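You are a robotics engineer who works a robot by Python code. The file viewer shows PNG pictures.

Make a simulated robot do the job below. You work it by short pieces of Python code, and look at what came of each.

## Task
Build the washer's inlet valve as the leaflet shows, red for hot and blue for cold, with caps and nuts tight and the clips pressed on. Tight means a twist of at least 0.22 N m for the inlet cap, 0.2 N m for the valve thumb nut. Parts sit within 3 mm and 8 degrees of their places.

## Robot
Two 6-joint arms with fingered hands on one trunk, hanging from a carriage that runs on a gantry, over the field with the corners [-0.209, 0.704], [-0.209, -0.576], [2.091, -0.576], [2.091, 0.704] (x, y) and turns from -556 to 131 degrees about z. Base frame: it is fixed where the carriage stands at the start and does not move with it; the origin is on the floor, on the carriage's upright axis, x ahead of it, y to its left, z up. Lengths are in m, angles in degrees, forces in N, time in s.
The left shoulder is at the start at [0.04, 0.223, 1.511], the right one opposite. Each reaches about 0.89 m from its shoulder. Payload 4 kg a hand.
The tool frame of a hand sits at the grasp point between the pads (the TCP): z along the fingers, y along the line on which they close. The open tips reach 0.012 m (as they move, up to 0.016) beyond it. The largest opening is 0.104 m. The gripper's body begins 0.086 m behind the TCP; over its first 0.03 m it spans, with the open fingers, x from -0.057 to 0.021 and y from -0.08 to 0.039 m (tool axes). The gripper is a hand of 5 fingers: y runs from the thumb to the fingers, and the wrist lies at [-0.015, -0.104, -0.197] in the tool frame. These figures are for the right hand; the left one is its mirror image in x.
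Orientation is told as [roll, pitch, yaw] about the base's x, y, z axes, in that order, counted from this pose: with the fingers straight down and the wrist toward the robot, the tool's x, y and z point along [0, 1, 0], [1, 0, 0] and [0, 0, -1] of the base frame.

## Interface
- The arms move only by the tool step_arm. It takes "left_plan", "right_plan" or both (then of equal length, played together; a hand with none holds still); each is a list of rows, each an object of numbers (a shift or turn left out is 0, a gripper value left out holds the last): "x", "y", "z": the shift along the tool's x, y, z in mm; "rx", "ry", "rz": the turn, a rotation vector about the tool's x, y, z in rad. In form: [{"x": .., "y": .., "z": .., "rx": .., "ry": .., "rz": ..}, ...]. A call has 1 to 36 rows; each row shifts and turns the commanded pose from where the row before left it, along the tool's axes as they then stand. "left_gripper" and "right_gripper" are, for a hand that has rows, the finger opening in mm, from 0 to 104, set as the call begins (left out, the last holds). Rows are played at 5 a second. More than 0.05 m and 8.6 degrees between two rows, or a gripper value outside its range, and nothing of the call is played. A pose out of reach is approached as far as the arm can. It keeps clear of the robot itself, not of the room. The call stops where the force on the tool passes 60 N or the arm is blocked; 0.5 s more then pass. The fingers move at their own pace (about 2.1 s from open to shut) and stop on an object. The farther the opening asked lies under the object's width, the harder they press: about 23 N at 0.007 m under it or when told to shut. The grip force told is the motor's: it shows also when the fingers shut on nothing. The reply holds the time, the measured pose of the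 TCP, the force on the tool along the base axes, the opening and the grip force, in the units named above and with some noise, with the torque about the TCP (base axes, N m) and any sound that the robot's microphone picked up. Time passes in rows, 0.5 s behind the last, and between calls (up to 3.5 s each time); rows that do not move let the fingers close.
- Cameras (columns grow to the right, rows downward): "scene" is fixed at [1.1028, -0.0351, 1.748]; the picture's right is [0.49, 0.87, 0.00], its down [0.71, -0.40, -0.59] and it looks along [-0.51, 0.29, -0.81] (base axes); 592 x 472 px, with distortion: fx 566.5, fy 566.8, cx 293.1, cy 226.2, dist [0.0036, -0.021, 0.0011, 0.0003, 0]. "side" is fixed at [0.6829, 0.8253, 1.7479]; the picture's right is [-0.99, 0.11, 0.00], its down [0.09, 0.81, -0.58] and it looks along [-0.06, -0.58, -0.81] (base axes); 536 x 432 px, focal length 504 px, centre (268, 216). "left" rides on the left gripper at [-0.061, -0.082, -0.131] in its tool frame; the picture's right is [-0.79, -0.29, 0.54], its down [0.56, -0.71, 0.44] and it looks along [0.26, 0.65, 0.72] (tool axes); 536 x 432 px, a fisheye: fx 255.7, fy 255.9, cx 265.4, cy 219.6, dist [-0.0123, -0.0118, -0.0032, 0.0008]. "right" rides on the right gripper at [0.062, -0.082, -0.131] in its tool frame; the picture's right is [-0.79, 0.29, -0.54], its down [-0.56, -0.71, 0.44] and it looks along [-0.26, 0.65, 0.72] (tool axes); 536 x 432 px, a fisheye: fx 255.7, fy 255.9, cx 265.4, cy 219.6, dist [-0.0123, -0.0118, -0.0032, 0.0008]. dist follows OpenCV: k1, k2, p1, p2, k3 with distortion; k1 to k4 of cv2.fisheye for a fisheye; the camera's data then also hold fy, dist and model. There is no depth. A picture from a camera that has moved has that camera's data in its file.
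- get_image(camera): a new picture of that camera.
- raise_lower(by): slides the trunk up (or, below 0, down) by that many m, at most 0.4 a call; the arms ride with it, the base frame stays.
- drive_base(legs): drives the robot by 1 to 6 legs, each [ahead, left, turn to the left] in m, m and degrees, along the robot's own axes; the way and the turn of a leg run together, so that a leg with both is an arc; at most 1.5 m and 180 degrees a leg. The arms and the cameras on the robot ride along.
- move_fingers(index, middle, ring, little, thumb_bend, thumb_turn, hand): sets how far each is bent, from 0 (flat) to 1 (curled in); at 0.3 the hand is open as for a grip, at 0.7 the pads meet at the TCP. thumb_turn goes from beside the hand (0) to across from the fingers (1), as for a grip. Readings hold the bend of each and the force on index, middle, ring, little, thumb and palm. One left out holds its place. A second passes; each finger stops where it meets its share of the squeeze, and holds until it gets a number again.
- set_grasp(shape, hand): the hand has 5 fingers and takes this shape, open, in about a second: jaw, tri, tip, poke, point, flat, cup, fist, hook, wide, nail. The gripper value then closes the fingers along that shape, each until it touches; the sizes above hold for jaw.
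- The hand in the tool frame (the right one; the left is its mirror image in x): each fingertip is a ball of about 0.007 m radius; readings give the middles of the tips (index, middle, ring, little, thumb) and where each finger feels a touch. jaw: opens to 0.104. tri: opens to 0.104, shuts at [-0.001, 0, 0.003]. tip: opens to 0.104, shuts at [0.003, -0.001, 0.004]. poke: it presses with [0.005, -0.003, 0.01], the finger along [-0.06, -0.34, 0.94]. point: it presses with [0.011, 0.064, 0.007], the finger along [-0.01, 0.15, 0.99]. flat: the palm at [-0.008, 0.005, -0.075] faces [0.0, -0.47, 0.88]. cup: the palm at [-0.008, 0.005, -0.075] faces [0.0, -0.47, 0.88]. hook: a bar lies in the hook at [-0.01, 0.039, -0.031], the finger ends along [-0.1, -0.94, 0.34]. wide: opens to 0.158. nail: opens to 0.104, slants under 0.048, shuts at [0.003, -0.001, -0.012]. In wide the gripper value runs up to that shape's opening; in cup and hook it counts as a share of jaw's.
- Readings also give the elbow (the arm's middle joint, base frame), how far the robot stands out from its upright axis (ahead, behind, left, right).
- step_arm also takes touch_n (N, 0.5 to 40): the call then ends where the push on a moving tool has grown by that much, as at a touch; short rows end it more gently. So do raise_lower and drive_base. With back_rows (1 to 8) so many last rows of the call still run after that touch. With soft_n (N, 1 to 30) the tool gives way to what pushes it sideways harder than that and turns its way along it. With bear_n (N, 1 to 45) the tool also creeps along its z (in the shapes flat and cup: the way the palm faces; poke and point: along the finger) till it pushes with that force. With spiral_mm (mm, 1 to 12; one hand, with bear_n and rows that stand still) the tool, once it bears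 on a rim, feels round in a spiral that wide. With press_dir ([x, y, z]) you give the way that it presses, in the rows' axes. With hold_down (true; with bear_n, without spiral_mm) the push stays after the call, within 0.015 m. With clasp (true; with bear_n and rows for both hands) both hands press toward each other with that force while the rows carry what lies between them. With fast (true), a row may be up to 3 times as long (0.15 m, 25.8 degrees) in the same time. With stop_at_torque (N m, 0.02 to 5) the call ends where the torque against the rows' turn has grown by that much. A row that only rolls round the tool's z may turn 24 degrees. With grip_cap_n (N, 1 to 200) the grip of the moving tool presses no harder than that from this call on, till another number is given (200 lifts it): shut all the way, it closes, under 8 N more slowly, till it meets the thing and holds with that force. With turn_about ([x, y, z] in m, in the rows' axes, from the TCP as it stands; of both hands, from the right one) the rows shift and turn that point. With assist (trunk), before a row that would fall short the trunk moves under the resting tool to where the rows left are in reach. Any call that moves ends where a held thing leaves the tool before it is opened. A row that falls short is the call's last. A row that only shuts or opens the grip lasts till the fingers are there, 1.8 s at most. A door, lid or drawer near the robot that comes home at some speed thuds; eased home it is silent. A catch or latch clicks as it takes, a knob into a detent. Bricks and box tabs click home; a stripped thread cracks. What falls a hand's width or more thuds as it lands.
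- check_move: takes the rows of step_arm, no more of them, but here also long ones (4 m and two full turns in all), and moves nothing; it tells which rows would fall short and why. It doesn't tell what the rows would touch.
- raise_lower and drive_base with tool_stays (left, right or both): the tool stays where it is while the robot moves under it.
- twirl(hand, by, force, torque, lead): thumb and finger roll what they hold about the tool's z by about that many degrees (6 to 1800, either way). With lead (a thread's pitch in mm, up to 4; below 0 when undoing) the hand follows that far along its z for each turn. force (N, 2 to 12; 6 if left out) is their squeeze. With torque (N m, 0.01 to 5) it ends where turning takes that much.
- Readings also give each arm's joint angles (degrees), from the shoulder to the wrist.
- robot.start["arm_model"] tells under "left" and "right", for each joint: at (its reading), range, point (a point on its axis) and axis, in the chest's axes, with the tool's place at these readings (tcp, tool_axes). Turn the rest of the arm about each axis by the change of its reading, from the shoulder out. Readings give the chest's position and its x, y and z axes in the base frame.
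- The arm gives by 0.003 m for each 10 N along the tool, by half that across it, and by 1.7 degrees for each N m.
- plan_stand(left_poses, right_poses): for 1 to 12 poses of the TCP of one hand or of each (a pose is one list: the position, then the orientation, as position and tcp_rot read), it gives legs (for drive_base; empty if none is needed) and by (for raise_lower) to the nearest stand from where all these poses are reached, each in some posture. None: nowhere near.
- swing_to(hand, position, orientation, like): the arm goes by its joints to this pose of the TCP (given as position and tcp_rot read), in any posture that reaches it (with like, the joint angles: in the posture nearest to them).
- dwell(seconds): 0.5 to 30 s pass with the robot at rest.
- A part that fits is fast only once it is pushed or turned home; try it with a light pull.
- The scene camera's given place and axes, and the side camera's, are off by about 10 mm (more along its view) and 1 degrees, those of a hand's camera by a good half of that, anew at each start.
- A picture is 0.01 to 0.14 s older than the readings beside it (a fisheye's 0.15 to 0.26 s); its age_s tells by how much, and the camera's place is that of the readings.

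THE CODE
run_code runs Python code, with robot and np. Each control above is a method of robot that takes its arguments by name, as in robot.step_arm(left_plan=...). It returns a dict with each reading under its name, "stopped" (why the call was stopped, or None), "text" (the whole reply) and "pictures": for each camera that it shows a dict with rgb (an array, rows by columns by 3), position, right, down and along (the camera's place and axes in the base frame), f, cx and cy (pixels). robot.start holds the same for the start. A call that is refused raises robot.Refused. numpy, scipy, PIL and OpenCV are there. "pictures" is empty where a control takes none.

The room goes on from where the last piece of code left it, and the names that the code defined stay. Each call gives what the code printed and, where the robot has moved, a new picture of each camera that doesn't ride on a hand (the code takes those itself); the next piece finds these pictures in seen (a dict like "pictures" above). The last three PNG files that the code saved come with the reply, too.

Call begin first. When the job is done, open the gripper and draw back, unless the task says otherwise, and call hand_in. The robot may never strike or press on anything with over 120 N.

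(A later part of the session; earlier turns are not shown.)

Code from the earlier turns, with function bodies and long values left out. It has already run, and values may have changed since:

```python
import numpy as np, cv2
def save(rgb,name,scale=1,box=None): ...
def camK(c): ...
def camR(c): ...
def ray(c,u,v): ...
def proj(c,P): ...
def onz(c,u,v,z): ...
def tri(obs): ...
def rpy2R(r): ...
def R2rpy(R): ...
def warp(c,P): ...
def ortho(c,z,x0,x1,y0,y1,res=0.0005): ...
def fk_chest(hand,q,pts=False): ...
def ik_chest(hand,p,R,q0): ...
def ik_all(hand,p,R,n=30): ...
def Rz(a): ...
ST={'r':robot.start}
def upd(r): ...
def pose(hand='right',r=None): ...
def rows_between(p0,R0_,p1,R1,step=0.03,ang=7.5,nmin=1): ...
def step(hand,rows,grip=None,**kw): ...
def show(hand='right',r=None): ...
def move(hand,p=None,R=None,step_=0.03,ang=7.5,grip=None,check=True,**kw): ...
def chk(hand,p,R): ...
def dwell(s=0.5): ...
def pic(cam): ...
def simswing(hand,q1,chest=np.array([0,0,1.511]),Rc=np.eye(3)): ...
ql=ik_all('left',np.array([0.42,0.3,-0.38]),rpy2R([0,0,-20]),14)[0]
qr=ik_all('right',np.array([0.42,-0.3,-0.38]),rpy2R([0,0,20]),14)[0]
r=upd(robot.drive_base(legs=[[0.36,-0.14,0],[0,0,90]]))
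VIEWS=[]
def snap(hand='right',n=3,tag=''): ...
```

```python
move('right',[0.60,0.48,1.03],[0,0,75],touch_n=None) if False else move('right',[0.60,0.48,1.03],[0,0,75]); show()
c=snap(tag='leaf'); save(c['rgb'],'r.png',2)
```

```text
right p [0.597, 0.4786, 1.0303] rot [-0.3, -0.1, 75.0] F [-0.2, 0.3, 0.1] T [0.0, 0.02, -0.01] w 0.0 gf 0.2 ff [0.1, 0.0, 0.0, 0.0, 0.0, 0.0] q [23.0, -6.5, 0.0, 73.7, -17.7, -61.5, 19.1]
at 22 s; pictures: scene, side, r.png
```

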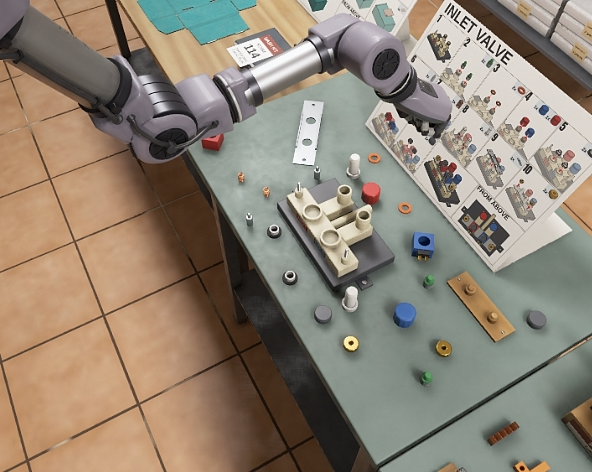

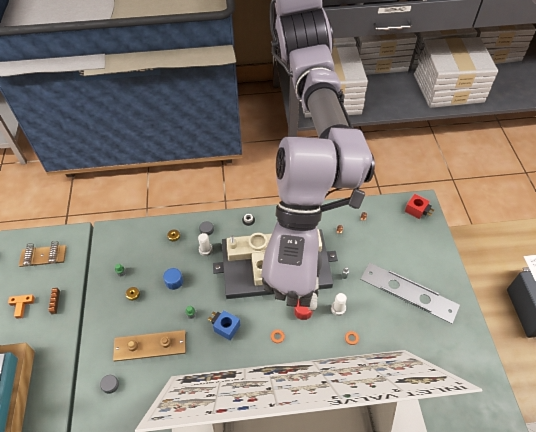

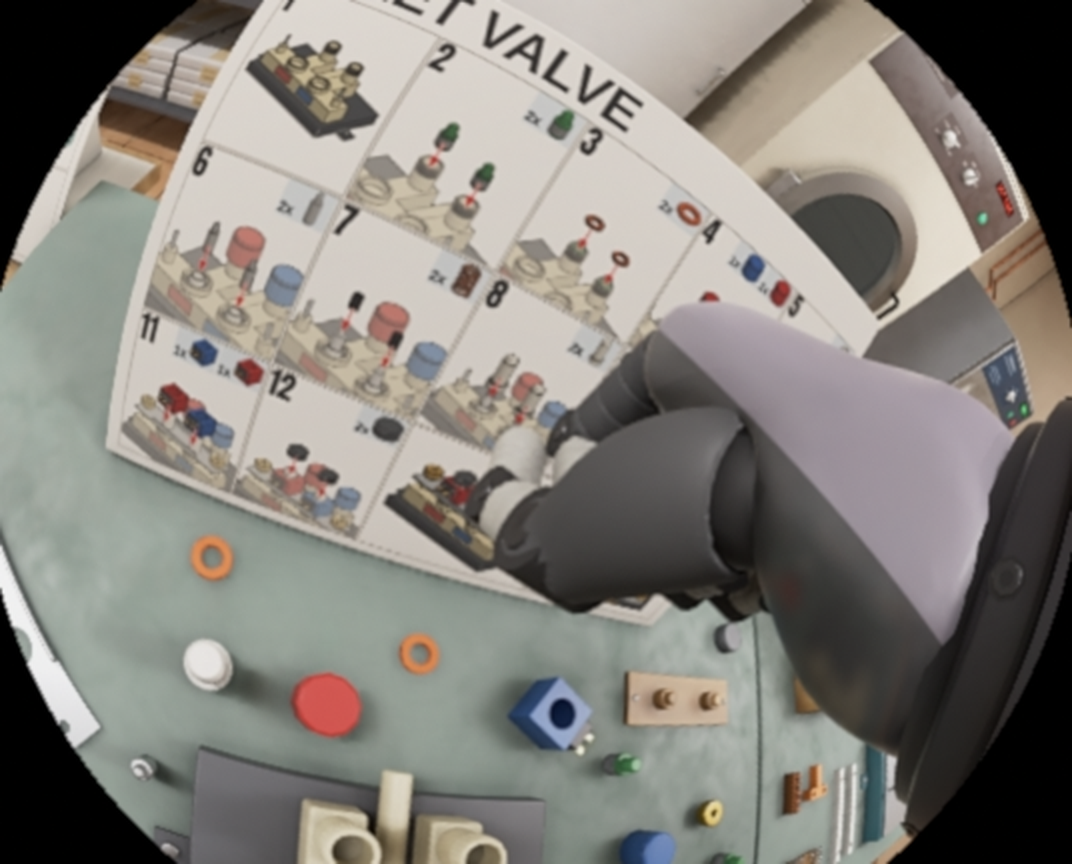

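```python
move('right',[0.78,0.48,1.03],[0,0,75]); show()
c=snap(tag='leaf'); save(c['rgb'],'r.png',2)
a=VIEWS[-2]
def sift_pairs(a,b,mask=None):
    s=cv2.SIFT_create(contrastThreshold=0.015)
    out=[]
    for c in (a,b):
        g=cv2.cvtColor(c['rgb'].astype(np.uint8),cv2.COLOR_RGB2GRAY); g=cv2.resize(g,None,fx=2,fy=2,interpolation=cv2.INTER_CUBIC)
        k,d=s.detectAndCompute(g,None); out.append((np.array([(np.array(x.pt)+0.5)/2-0.5 for x in k]),d))
    m=cv2.BFMatcher().knnMatch(out[0][1],out[1][1],k=2)
    return [(out[0][0][x.queryIdx],out[1][0][x.trainIdx]) for x,y in m if x.distance<0.8*y.distance]
prs=sift_pairs(a,c); Q=[]
for u,v in prs:
    if np.linalg.norm(u-v)<3: continue
    P,e=tri([(a,*u),(c,*v)])
    if e[0]<0.002 and 0.42<P[0]<0.82 and 0.5<P[1]<0.72 and P[2]>0.9: Q.append(P)
Q=np.array(Q); print(len(Q))
cf=np.linalg.lstsq(np.c_[Q[:,0]-0.6,Q[:,2]-1.0,np.ones(len(Q))],Q[:,1],rcond=None); print(cf[0],np.sqrt(cf[1]/len(Q)))
```

```text
right p [0.7784, 0.4802, 1.0303] rot [0.1, 0.0, 75.0] F [-0.1, 0.0, -0.1] T [0.01, 0.0, 0.05] w 0.0 gf 0.1 ff [0.0, 0.1, 0.0, 0.0, 0.0, 0.0] q [25.8, 15.4, 0.0, 67.9, 7.6, -57.9, 10.9]
121
[0.0514 0.5437 0.5998] [0.0087]
at 25 s; pictures: scene, side, r.png
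```

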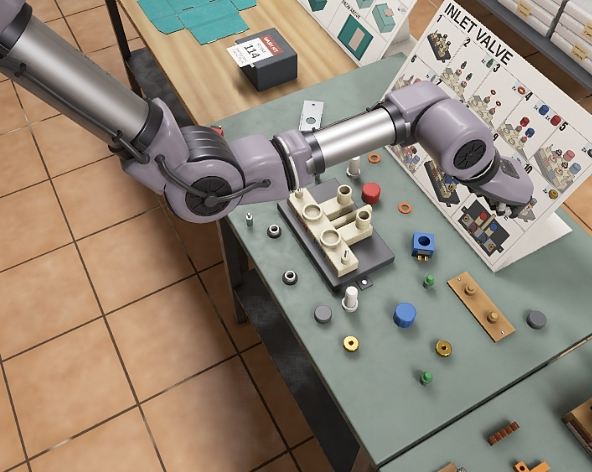

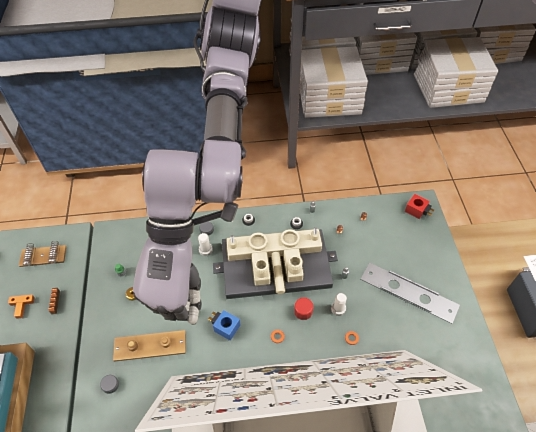

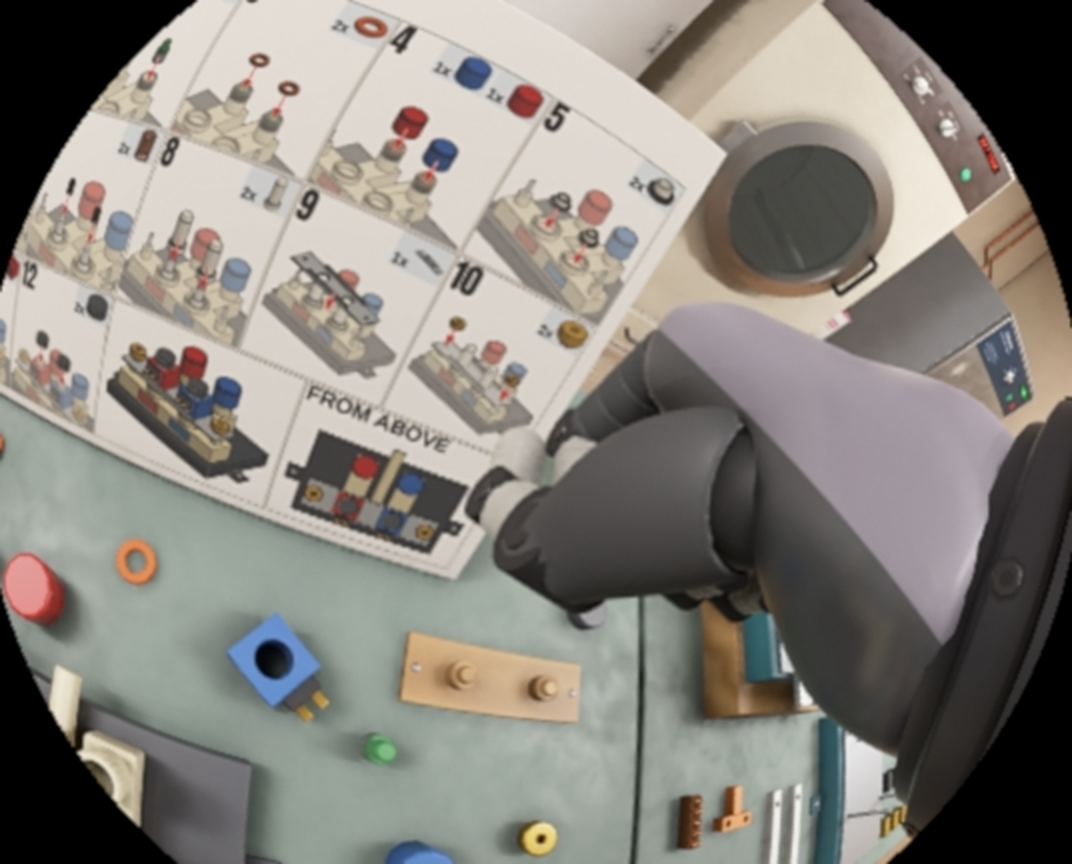

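```python
res=Q[:,1]-np.c_[Q[:,0]-0.6,Q[:,2]-1.0,np.ones(len(Q))]@cf[0]
for it in range(4):
    k=np.abs(res)<max(0.002,2*np.std(res[np.abs(res)<0.01])/(it+1))
    cf=np.linalg.lstsq(np.c_[Q[k,0]-0.6,Q[k,2]-1.0,np.ones(k.sum())],Q[k,1],rcond=None)
    res=Q[:,1]-np.c_[Q[:,0]-0.6,Q[:,2]-1.0,np.ones(len(Q))]@cf[0]
print(cf[0],k.sum())
la,lb,lc0=cf[0]
ln=np.array([la,-1,lb]); ln/=np.linalg.norm(ln)   # out of leaflet
lu=np.array([1,la,0]); lu/=np.linalg.norm(lu); lv=np.cross(ln,lu); lo=np.array([0.6,lc0,1.0])
print(ln,lu,lv)
dt=np.array([0.35,0.3,0.89]); dt/=np.linalg.norm(dt)
ut=np.array([0,1,0.])-dt*dt[1]; ut/=np.linalg.norm(ut)
Rl=np.c_[-ln,lv,np.cross(-ln,lv)]@np.c_[dt,ut,np.cross(dt,ut)].T
print(R2rpy(Rl))
def leafpose(u,v): return lo+lu*u+lv*v+ln*0.04
for u,v in [(0.2,0.08),(0.2,0.0),(0.08,0.0),(-0.06,0.0),(-0.06,0.09)]:
    p=leafpose(u,v); print(p,p+Rl@np.array([0.062,-0.082,-0.131]),chk('right',p,Rl).split('\n')[0])
```

```text
[-0.0099  0.5882  0.6   ] 114
[-0.0085 -0.8619  0.507 ] [ 1.     -0.0099  0.    ] [0.005  0.5069 0.862 ]
[-21.4677 -42.1212  89.4321]
[0.8001 0.6041 1.0892] [0.6932 0.4778 1.1078] right hand would fall short: row 5, 6 (row 5: the arm can't take that pose from this posture; short by 0.009 m and 3.0 degrees; another posture of the arm reaches the last pose; with assist the robot looks for a place from which the rows are in reach)
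[0.7996 0.5636 1.0203] [0.6927 0.4372 1.0389] right hand would fall short: row 5, 6 (row 5: the arm can't take that pose from this posture; short by 0.014 m and 7.0 degrees; another posture of the arm reaches the last pose; with assist the robot looks for a place from which the rows are in reach)
[0.6797 0.5647 1.0203] [0.5728 0.4384 1.0389] every row is in reach
[0.5397 0.5661 1.0203] [0.4328 0.4398 1.0389] every row is in reach
[0.5401 0.6118 1.0979] [0.4332 0.4854 1.1165] every row is in reach
at 25 s; pictures: scene, side
```

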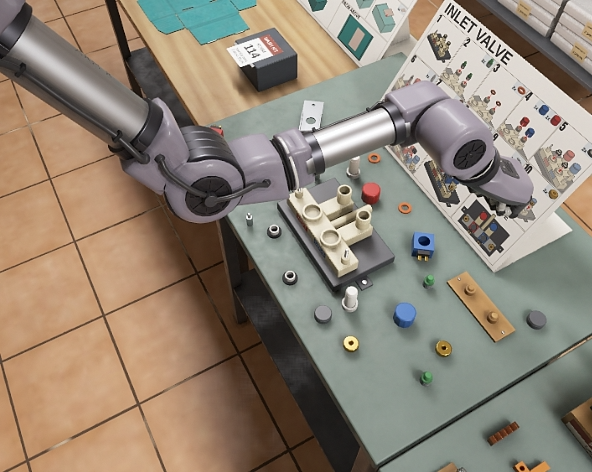

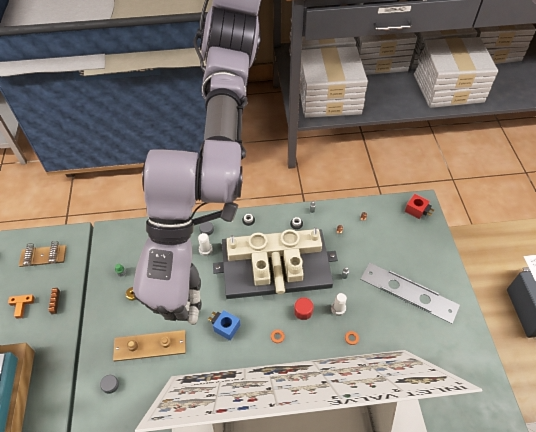

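```python
def leafwarp(c,u0,u1,v0,v1,res=0.0002):
    U,V=np.meshgrid(np.arange(u0,u1,res),np.arange(v1,v0,-res))
    return warp(c,lo+U[...,None]*lu+V[...,None]*lv)
def sharp(im,s=3,a=1.2):
    im=im.astype(np.float32); return np.clip(im+a*(im-cv2.GaussianBlur(im,(0,0),s)),0,255)
move('right',leafpose(0.08,0.02)+ln*0.05,Rl); 
move('right',leafpose(0.08,0.0),Rl); show(); c1=snap(n=5,tag='leaf')
move('right',leafpose(-0.03,0.0),Rl); show(); c2=snap(n=5,tag='leaf')
move('right',leafpose(-0.0,0.08),Rl); show(); c3=snap(n=5,tag='leaf')
save(sharp(leafwarp(c1,-0.12,0.12,-0.14,0.06)),'a.png')
save(sharp(leafwarp(c2,-0.21,0.0,-0.14,0.06)),'b.png')
save(sharp(leafwarp(c3,-0.21,0.06,-0.05,0.15)),'c.png')
```

```text
right p [0.6798, 0.5632, 1.0188] rot [-21.5, -42.2, 89.4] F [-0.9, -1.1, 0.3] T [-0.01, 0.02, 0.0] w 0.0 gf 0.0 ff [0.0, 0.0, 0.0, 0.0, 0.1, 0.1] q [25.3, 9.0, 0.0, 39.1, -139.2, -19.3, 135.2]
right p [0.5673, 0.5659, 1.0201] rot [-21.7, -42.3, 89.3] F [-0.9, 0.5, -0.1] T [0.01, 0.02, 0.05] w 0.0 gf 0.0 ff [0.0, 0.1, 0.0, 0.1, 0.0, 0.0] q [26.0, -2.7, 0.0, 37.1, -132.9, -26.8, 120.5]
right p [0.5992, 0.6059, 1.091] rot [-21.6, -41.7, 89.6] F [-0.5, -0.9, 0.0] T [-0.01, -0.02, -0.01] w 0.0 gf 0.0 ff [0.0, 0.0, 0.1, 0.1, 0.1, 0.1] q [29.8, -1.3, 0.0, 43.0, -113.0, -20.0, 99.9]
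at 33 s; pictures: scene, side, a.png, b.png, c.png
```

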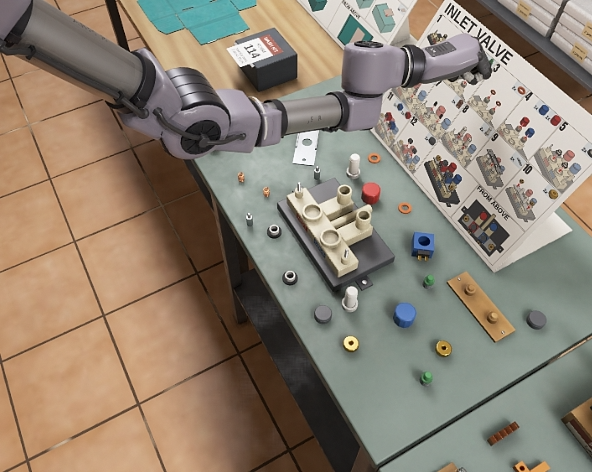

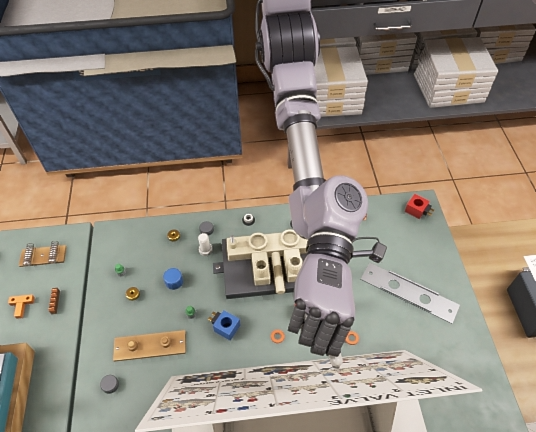

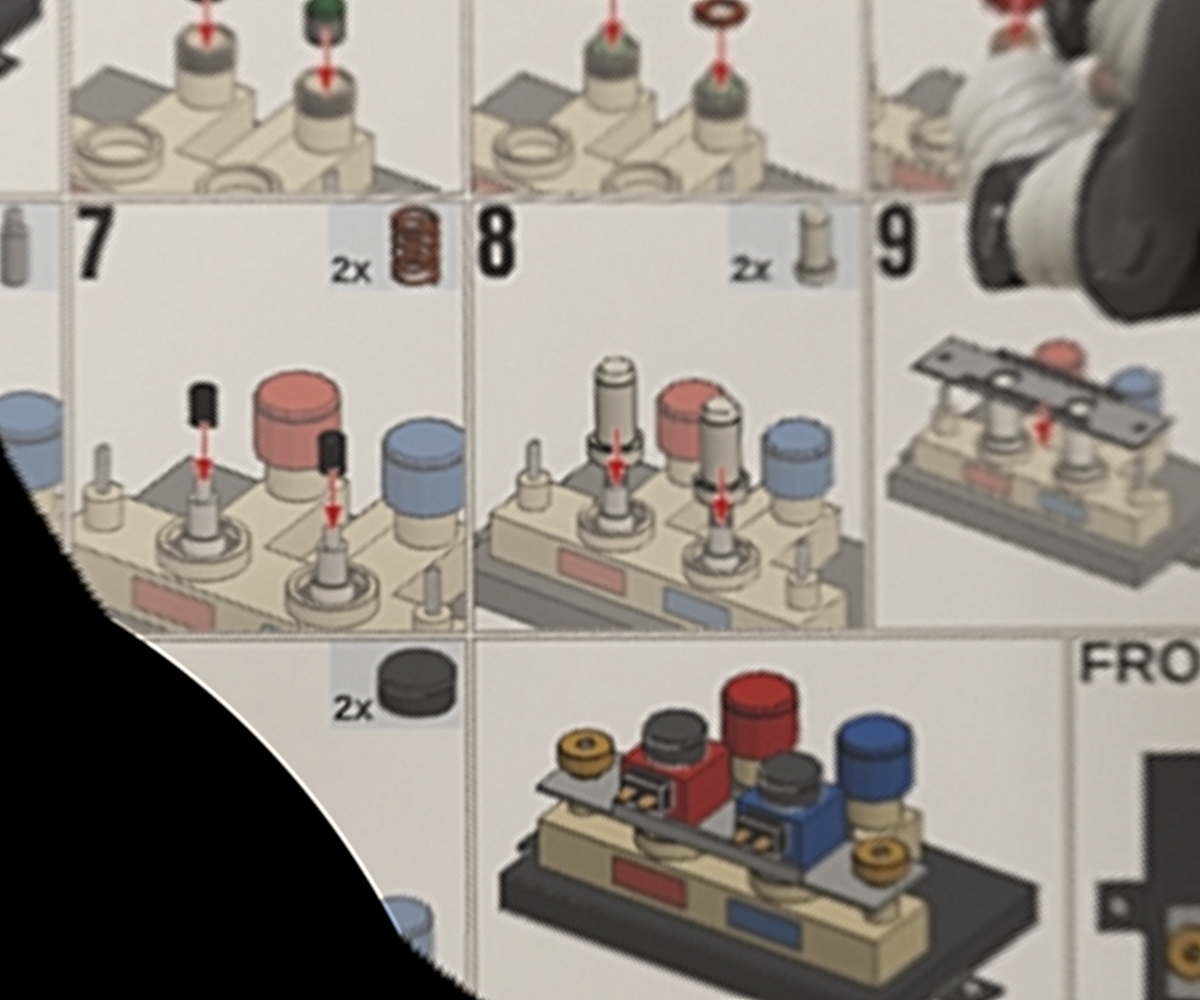

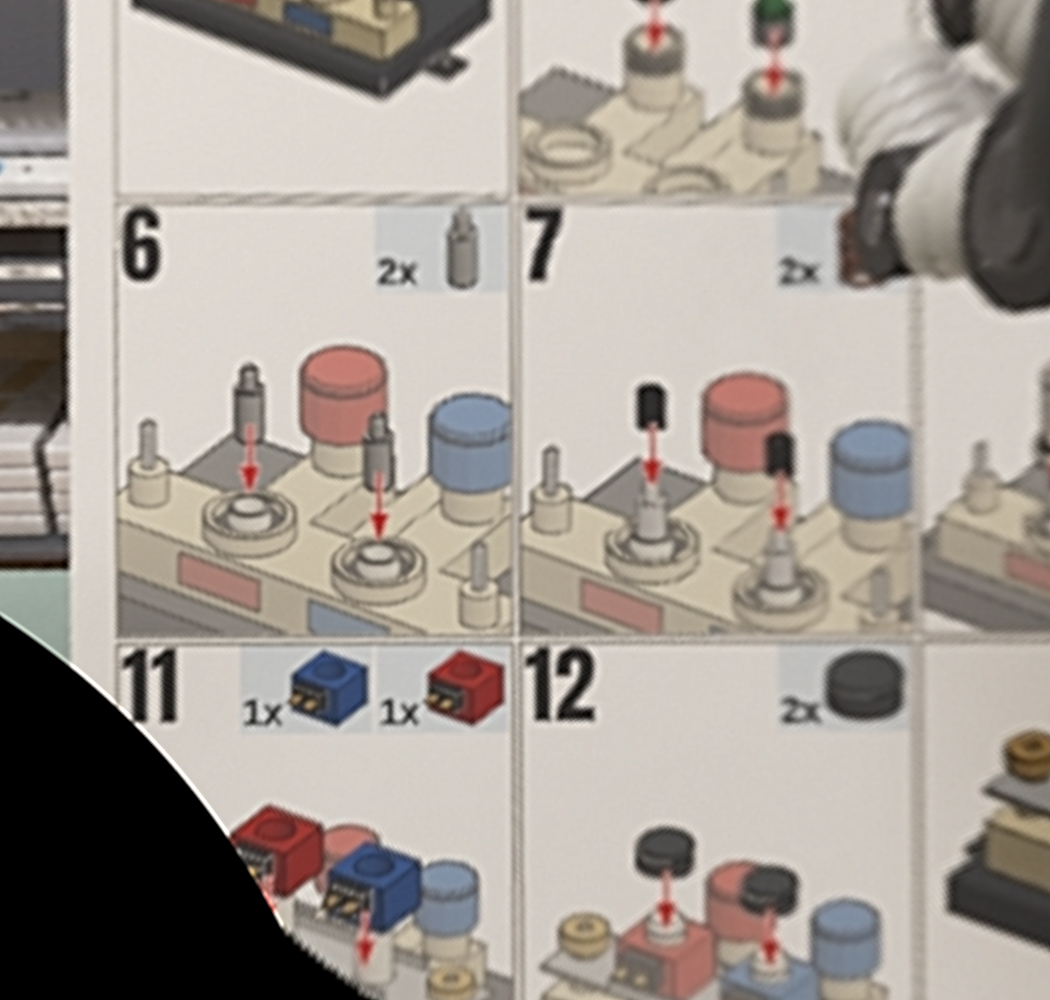

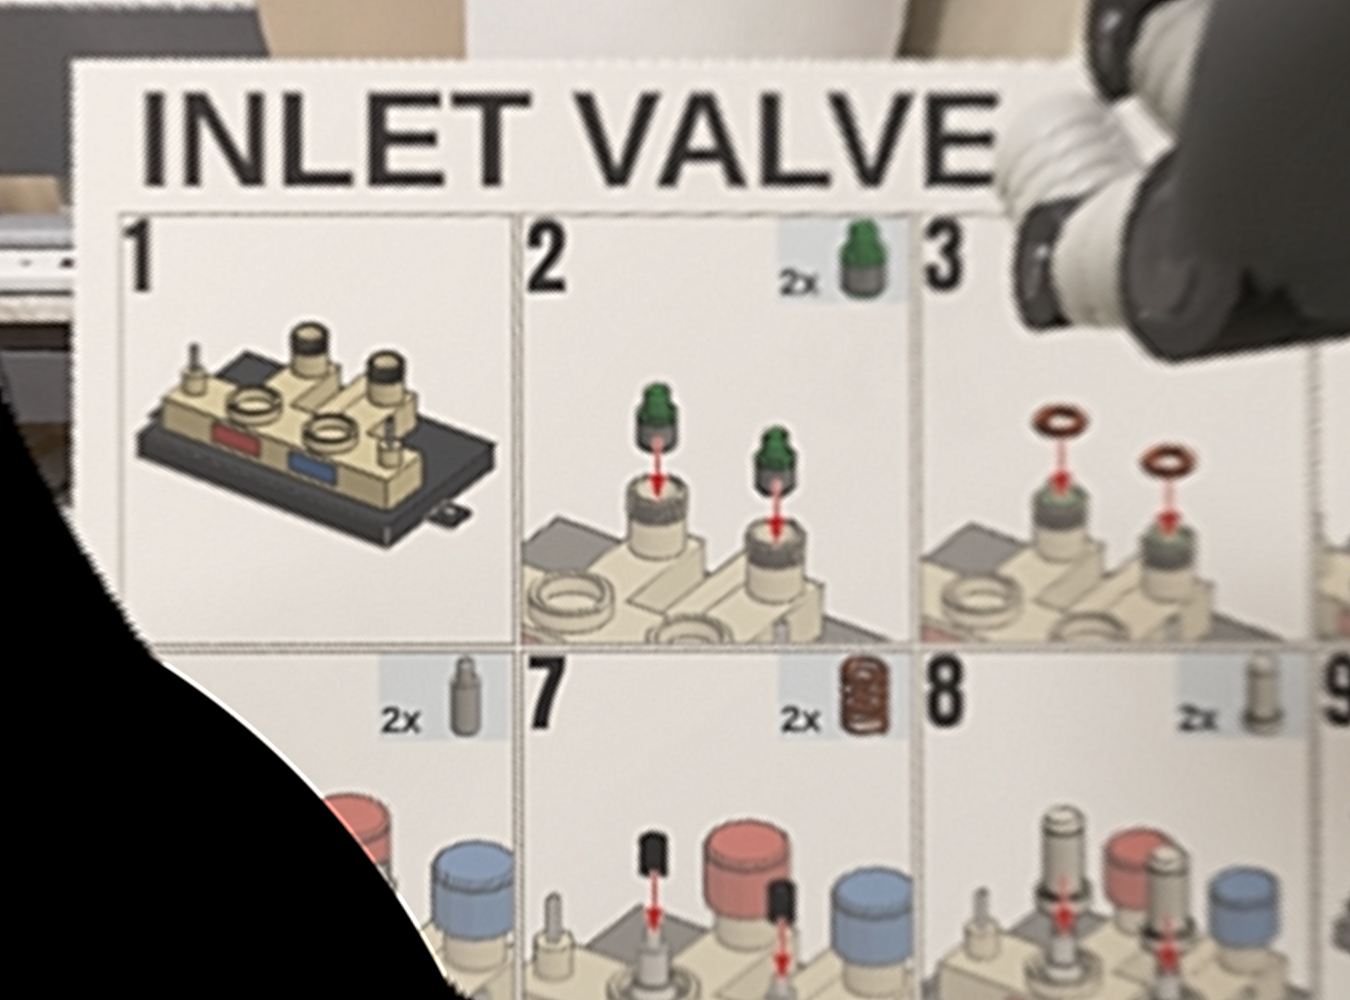

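```python
move('right',leafpose(0.03,0.06)+ln*0.04,Rl)
upd(robot.drive_base(legs=[[0,-0.2,0]])); show()
move('right',leafpose(0.23,0.06),Rl); show(); c1=snap(n=5,tag='leaf')
move('right',leafpose(0.24,-0.01),Rl); show(); c2=snap(n=5,tag='leaf')
save(sharp(leafwarp(c1,-0.03,0.23,-0.05,0.15)),'a.png')
save(sharp(leafwarp(c2,0.0,0.23,-0.14,0.06)),'b.png')
move('right',leafpose(0.24,0.0)+ln*0.08,Rl); show()
```

```text
right p [0.8324, 0.5616, 1.0893] rot [-21.3, -42.3, 89.2] F [-0.6, -0.1, 0.0] T [-0.01, 0.01, 0.03] w 0.0 gf 0.1 ff [0.1, 0.0, 0.1, 0.0, 0.0, 0.0] q [20.4, 1.0, 0.0, 56.7, -102.4, -17.4, 90.8]
right p [0.8333, 0.5927, 1.0719] rot [-21.4, -42.3, 89.2] F [-0.5, -0.4, 0.6] T [0.02, -0.01, 0.0] w 0.0 gf 0.1 ff [0.0, 0.1, 0.1, 0.0, 0.0, 0.0] q [27.8, 2.6, 0.0, 43.1, -120.4, -18.7, 110.7]
right p [0.8402, 0.5589, 1.0133] rot [-21.6, -42.0, 89.7] F [-0.2, 0.1, 0.4] T [-0.03, -0.04, 0.0] w 0.0 gf 0.1 ff [0.0, 0.0, 0.1, 0.1, 0.0, 0.0] q [24.6, 4.7, 0.0, 39.0, -136.9, -21.8, 129.6]
right p [0.8357, 0.4933, 1.0611] rot [-21.5, -42.1, 89.3] F [-0.3, -0.4, 0.3] T [-0.02, 0.0, -0.01] w 0.0 gf 0.1 ff [0.0, 0.0, 0.0, 0.0, 0.0, 0.0] q [8.4, 1.7, 0.0, 68.1, -103.3, -17.5, 92.3]
at 39 s; pictures: scene, side, a.png, b.png
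```

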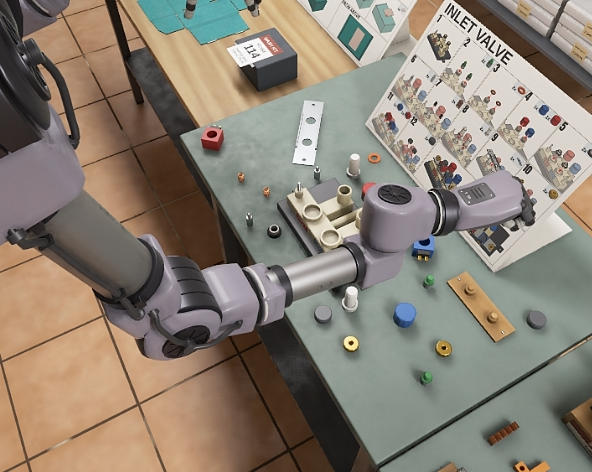

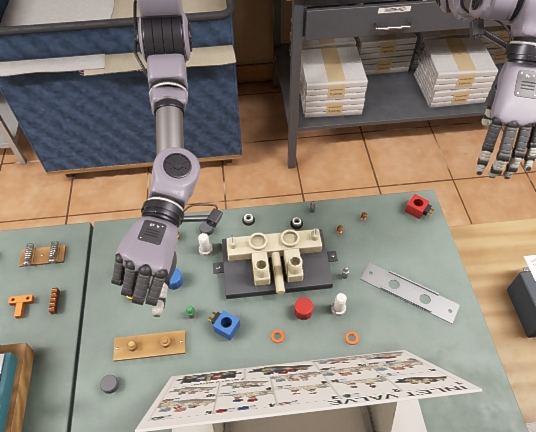

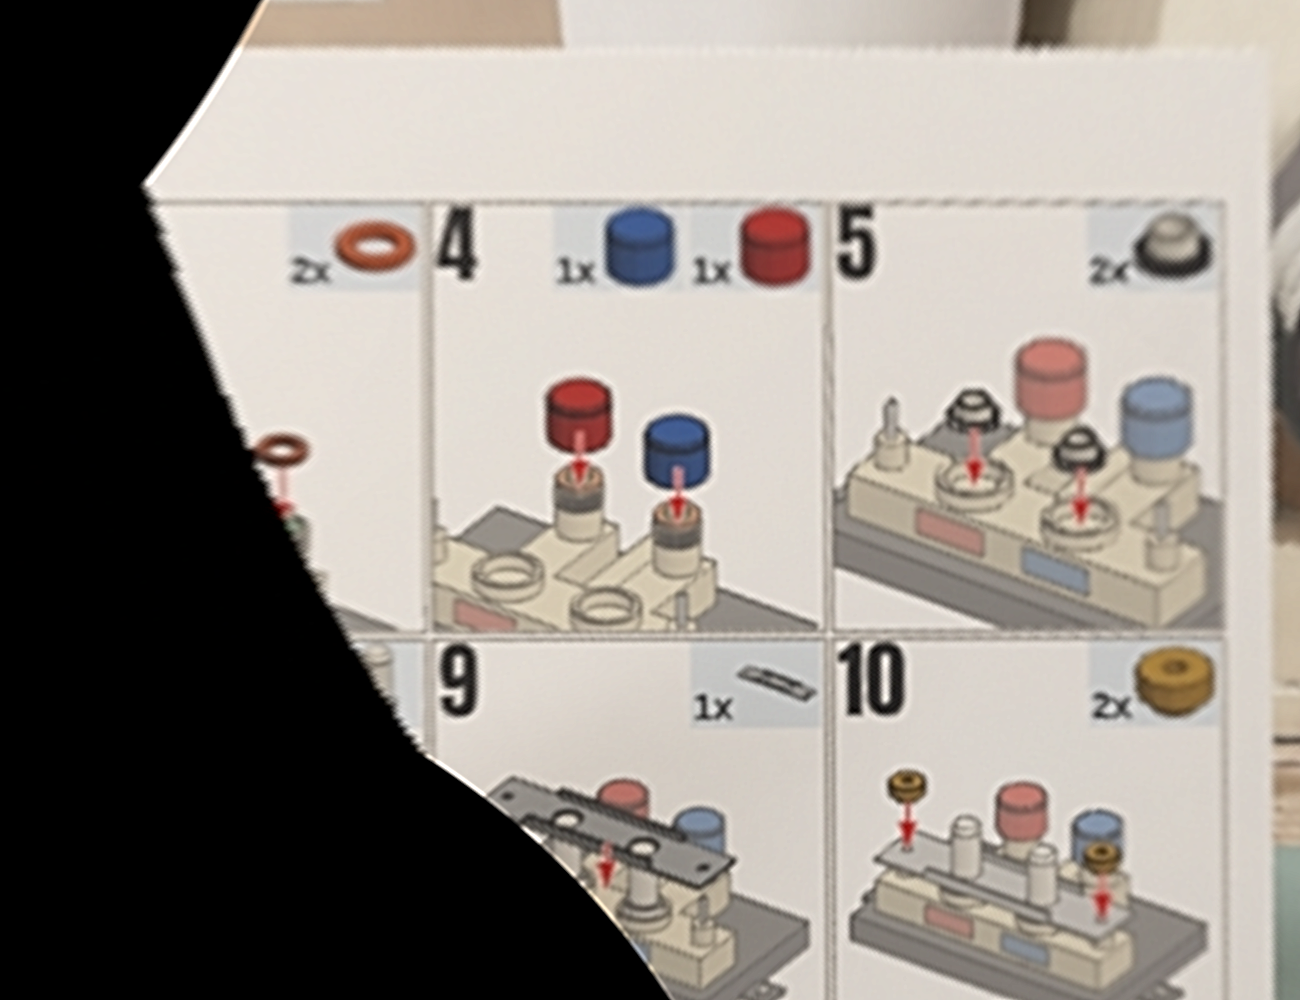

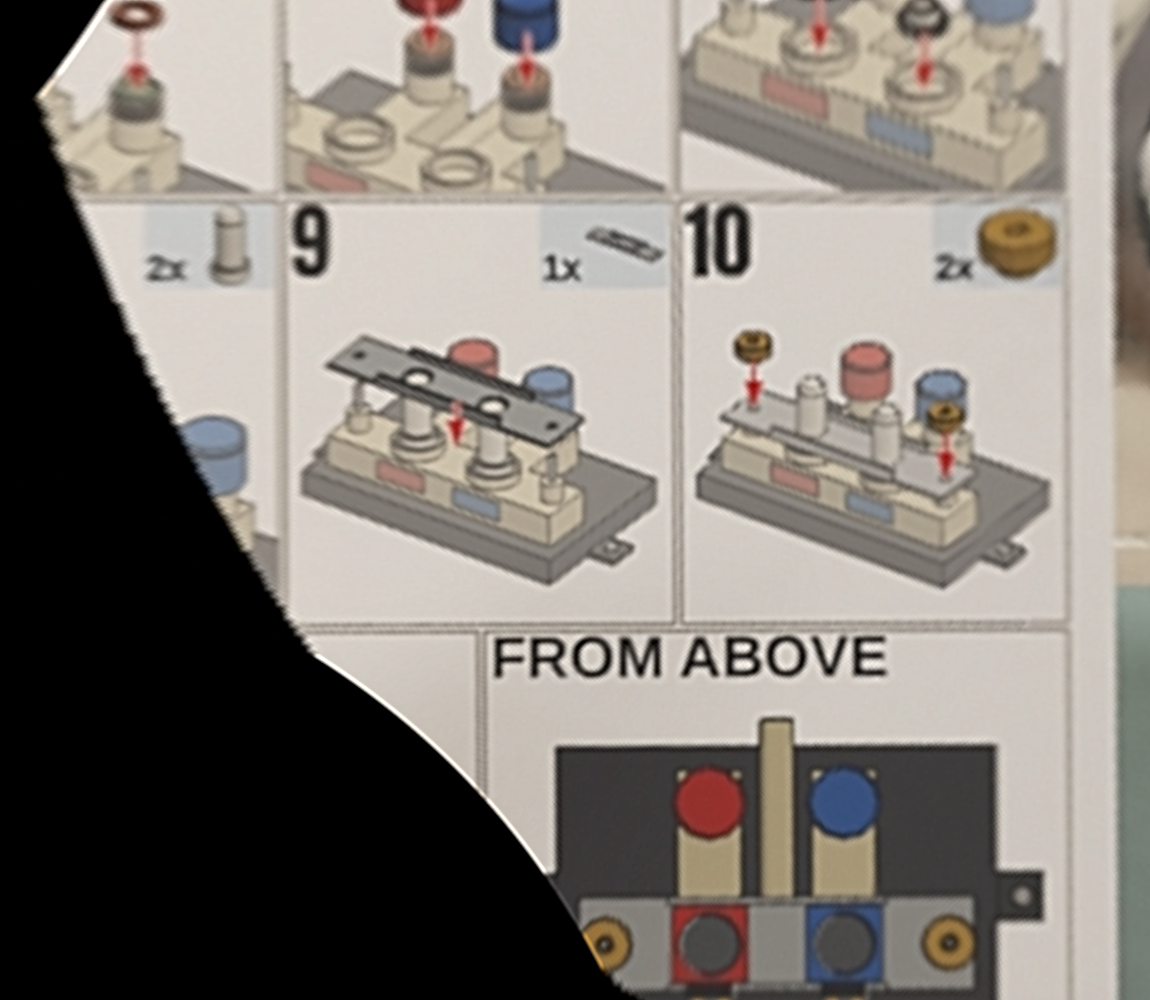

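```python
move('right',[0.80,0.42,1.06],[0,0,90]); show()
upd(robot.drive_base(legs=[[0,0.15,0]])); show()
move('right',[0.68,0.33,1.04],[0,0,90]); show()
def gray(c): return cv2.cvtColor(np.asarray(c['rgb']).astype(np.float32),cv2.COLOR_RGB2GRAY)
def shift(a,b,box):
    x0,y0,x1,y1=box; W=np.eye(2,3,dtype=np.float32)
    cc,W=cv2.findTransformECC(gray(a)[y0:y1,x0:x1].copy(),gray(b)[y0:y1,x0:x1].copy(),W,cv2.MOTION_TRANSLATION,(3,100,1e-6),None,3)
    return W[:,2]
c0=snap(tag='test'); save(c0['rgb'],'r.png',2)
box=(100,230,230,380)
print(c0['tp'],R2rpy(c0['tR']),c0['position'],c0['tR'].T@(c0['position']-c0['tp']))
for i in range(8):
    if i<4: step('right',[dict(x=0)])
    else:
        step('right',[dict(x=10,y=10,rz=0.1)]); step('right',[dict(rz=-0.1),dict(x=-10,y=-10)])
    p=ST['r']['right_position']
    c=snap(tag='test'); print(p,c['tp'],np.round(R2rpy(c['tR']),2),c['position'],c['tR'].T@(c['position']-c['tp']),shift(c0,c,box),c['q'])
```

```text
right p [0.8013, 0.4221, 1.0576] rot [0.2, -0.3, 90.2] F [0.1, 0.4, 0.6] T [-0.01, 0.0, 0.0] w 0.0 gf 0.1 ff [0.1, 0.0, 0.1, 0.0, 0.0, 0.0] q [14.0, -3.9, 0.0, 94.8, -3.4, -71.5, -0.6]
right p [0.6482, 0.4219, 1.0583] rot [0.2, -0.2, 90.3] F [0.6, 0.3, 0.9] T [0.0, -0.04, 0.01] w 0.0 gf 0.0 ff [0.1, 0.0, 0.0, 0.1, 0.0, 0.0] q [14.0, -3.9, 0.0, 94.7, -3.4, -71.5, -0.5]
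right p [0.6798, 0.3285, 1.0382] rot [-0.1, -0.1, 89.8] F [0.5, -1.0, 0.1] T [-0.01, -0.05, 0.01] w 0.0 gf 0.1 ff [0.0, 0.0, 0.0, 0.0, 0.0, 0.0] q [-2.0, 1.5, 0.0, 110.5, 1.1, -71.4, 0.7]
[0.6799 0.3282 1.0382] [-0.1 -0.1 89.9] [0.6179 0.2447 1.1687] [ 0.0616 -0.0834 -0.1308]
[0.6799, 0.3282, 1.0382] [0.6799 0.3282 1.0382] [-0.1 -0.1 89.9] [0.6179 0.2447 1.1687] [ 0.0616 -0.0834 -0.1308] [-0.0887 -0.0484] [ -2.1   1.5   0.  110.5   1.1 -71.3   0.6]
[0.6799, 0.3282, 1.0382] [0.6799 0.3282 1.0382] [-0.1 -0.1 89.9] [0.6179 0.2447 1.1687] [ 0.0616 -0.0834 -0.1308] [-0.0508 -0.0277] [ -2.1   1.5   0.  110.5   1.1 -71.3   0.6]
[0.6799, 0.3282, 1.0382] [0.6799 0.3282 1.0382] [-0.1 -0.1 89.9] [0.6179 0.2447 1.1687] [ 0.0616 -0.0834 -0.1308] [-0.05   -0.0234] [ -2.1   1.5   0.  110.5   1.1 -71.3   0.6]
[0.6799, 0.3282, 1.0382] [0.6799 0.3282 1.0382] [-0.1 -0.1 89.9] [0.6179 0.2447 1.1687] [ 0.0616 -0.0834 -0.1308] [-0.0394 -0.018 ] [ -2.1   1.5   0.  110.5   1.1 -71.3   0.6]
[0.679, 0.3296, 1.0377] [0.6791 0.3296 1.0377] [-0.1  0.1 89.9] [0.6175 0.2468 1.1694] [ 0.0612 -0.0831 -0.1317] [-0.5297  0.9458] [ -1.8   1.5   0.  110.3   1.1 -71.5   0.7]
[0.6821, 0.3291, 1.0397] [0.6822 0.3293 1.0399] [ 0.   0.  90.2] [0.6209 0.2483 1.1701] [ 0.0616 -0.0808 -0.1302] [-2.3491  0.7672] [ -1.6   2.    0.  110.3   1.7 -71.7   0.7]
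[0.6809, 0.3295, 1.0391] [0.6809 0.3295 1.039 ] [ 0.2  0.1 90. ] [0.6191 0.2473 1.1703] [ 0.0623 -0.0824 -0.1309] [-0.6569  1.2288] [ -1.7   1.8   0.  110.2   1.5 -71.6   0.6]
[0.6801, 0.3316, 1.0402] [0.68   0.3315 1.0401] [ 0.2  0.  90.1] [0.6188 0.2495 1.1711] [ 0.0618 -0.0819 -0.1308] [-0.6981  2.9254] [ -1.4   1.7   0.  110.1   1.6 -71.8   0.6]
at 56 s; pictures: scene, side, r.png
```

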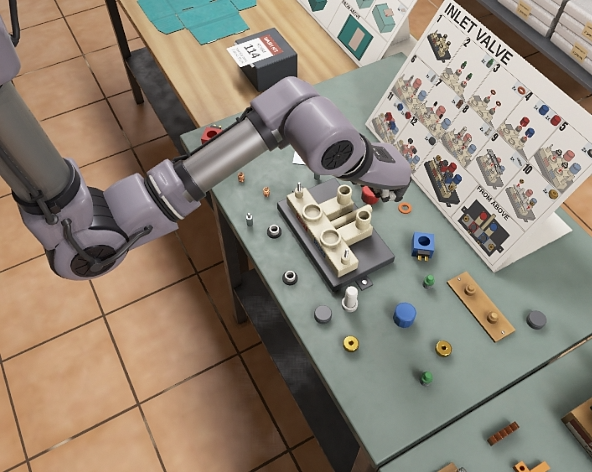

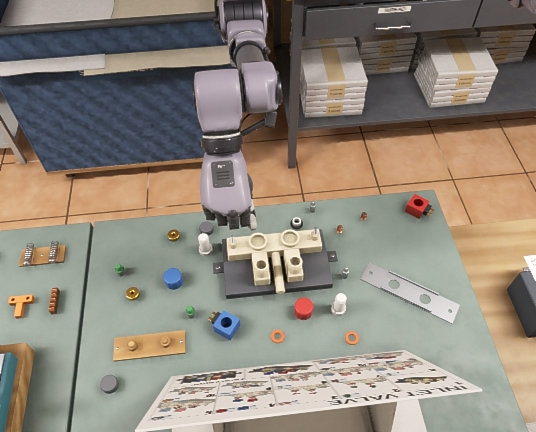

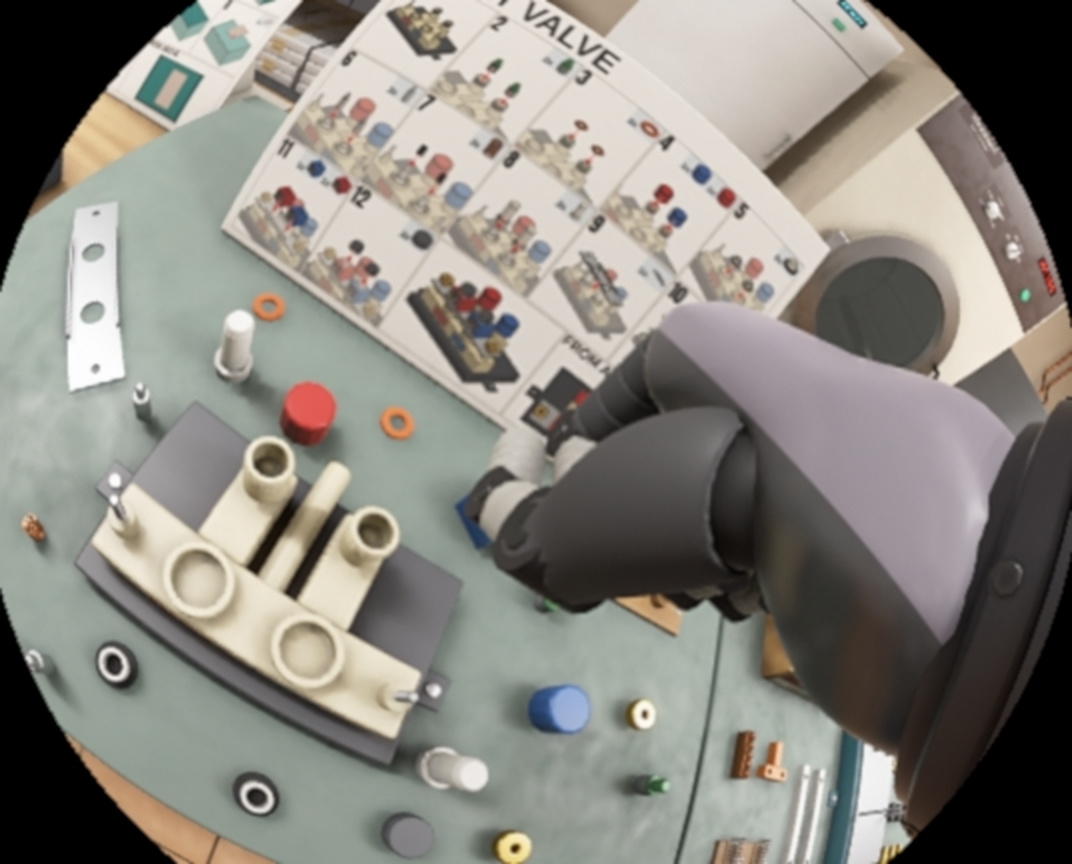

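```python
def go(p,rot,hand='right',**kw):
    t=chk(hand,p,rot).split('\n')[0]
    if 'every row' not in t: print('SKIP',p,rot if np.ndim(rot)==1 else R2rpy(rot),t[:200]); return None
    return move(hand,p,rot,**kw)
SV=[([0.70,0.36,1.00],[0,0,90]),([0.66,0.40,0.99],[0,0,60]),([0.64,0.30,0.99],[0,0,30]),([0.66,0.26,1.00],[0,0,0]),([0.70,0.28,1.0],[0,-20,60]),
([0.72,0.25,0.99],[0,0,110]),([0.74,0.33,0.99],[0,0,140]),([0.72,0.42,1.0],[0,0,165]),([0.80,0.40,0.98],[0,0,120]),([0.86,0.42,0.98],[0,0,80]),([0.86,0.28,0.98],[0,0,80]),([0.80,0.28,0.98],[15,10,50]),
([0.76,0.22,1.0],[-15,-15,100]),([0.62,0.22,1.0],[0,-20,100]),([0.62,0.36,1.02],[10,15,110])]
for p,rot in SV:
    if go(p,rot) is not None: snap(tag='survey')
print(len(VIEWS)); show()
ims=[c['rgb'] for c in VIEWS if c['tag']=='survey']
while len(ims)%4: ims.append(ims[0]*0)
save(np.vstack([np.hstack(ims[i:i+4]) for i in range(0,len(ims),4)]),'a.png',0.8)
```

```text
SKIP [0.64, 0.3, 0.99] [0, 0, 30] right hand would fall short: row 2, 3, 4 (row 2: the arm would meet the robot's body; short by 0.026 m and 7.0 degrees; another posture of the arm reaches the last pose; with assist the robot looks fo
SKIP [0.66, 0.26, 1.0] [0, 0, 0] right hand would fall short: row 2, 3, 4, 5, 6, 7, 8 (row 2: the arm would meet the robot's body; short by 0.009 m and 4.0 degrees; another posture of the arm reaches the last pose; with assist the ro
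30
right p [0.6191, 0.3621, 1.0195] rot [10.2, 15.0, 109.9] F [0.3, 0.2, 0.1] T [0.0, -0.03, 0.01] w 0.0 gf 0.1 ff [0.0, 0.0, 0.0, 0.0, 0.1, 0.1] q [15.3, -0.3, 0.0, 91.7, 14.9, -88.5, -13.2]
at 82 s; pictures: scene, side, a.png
```

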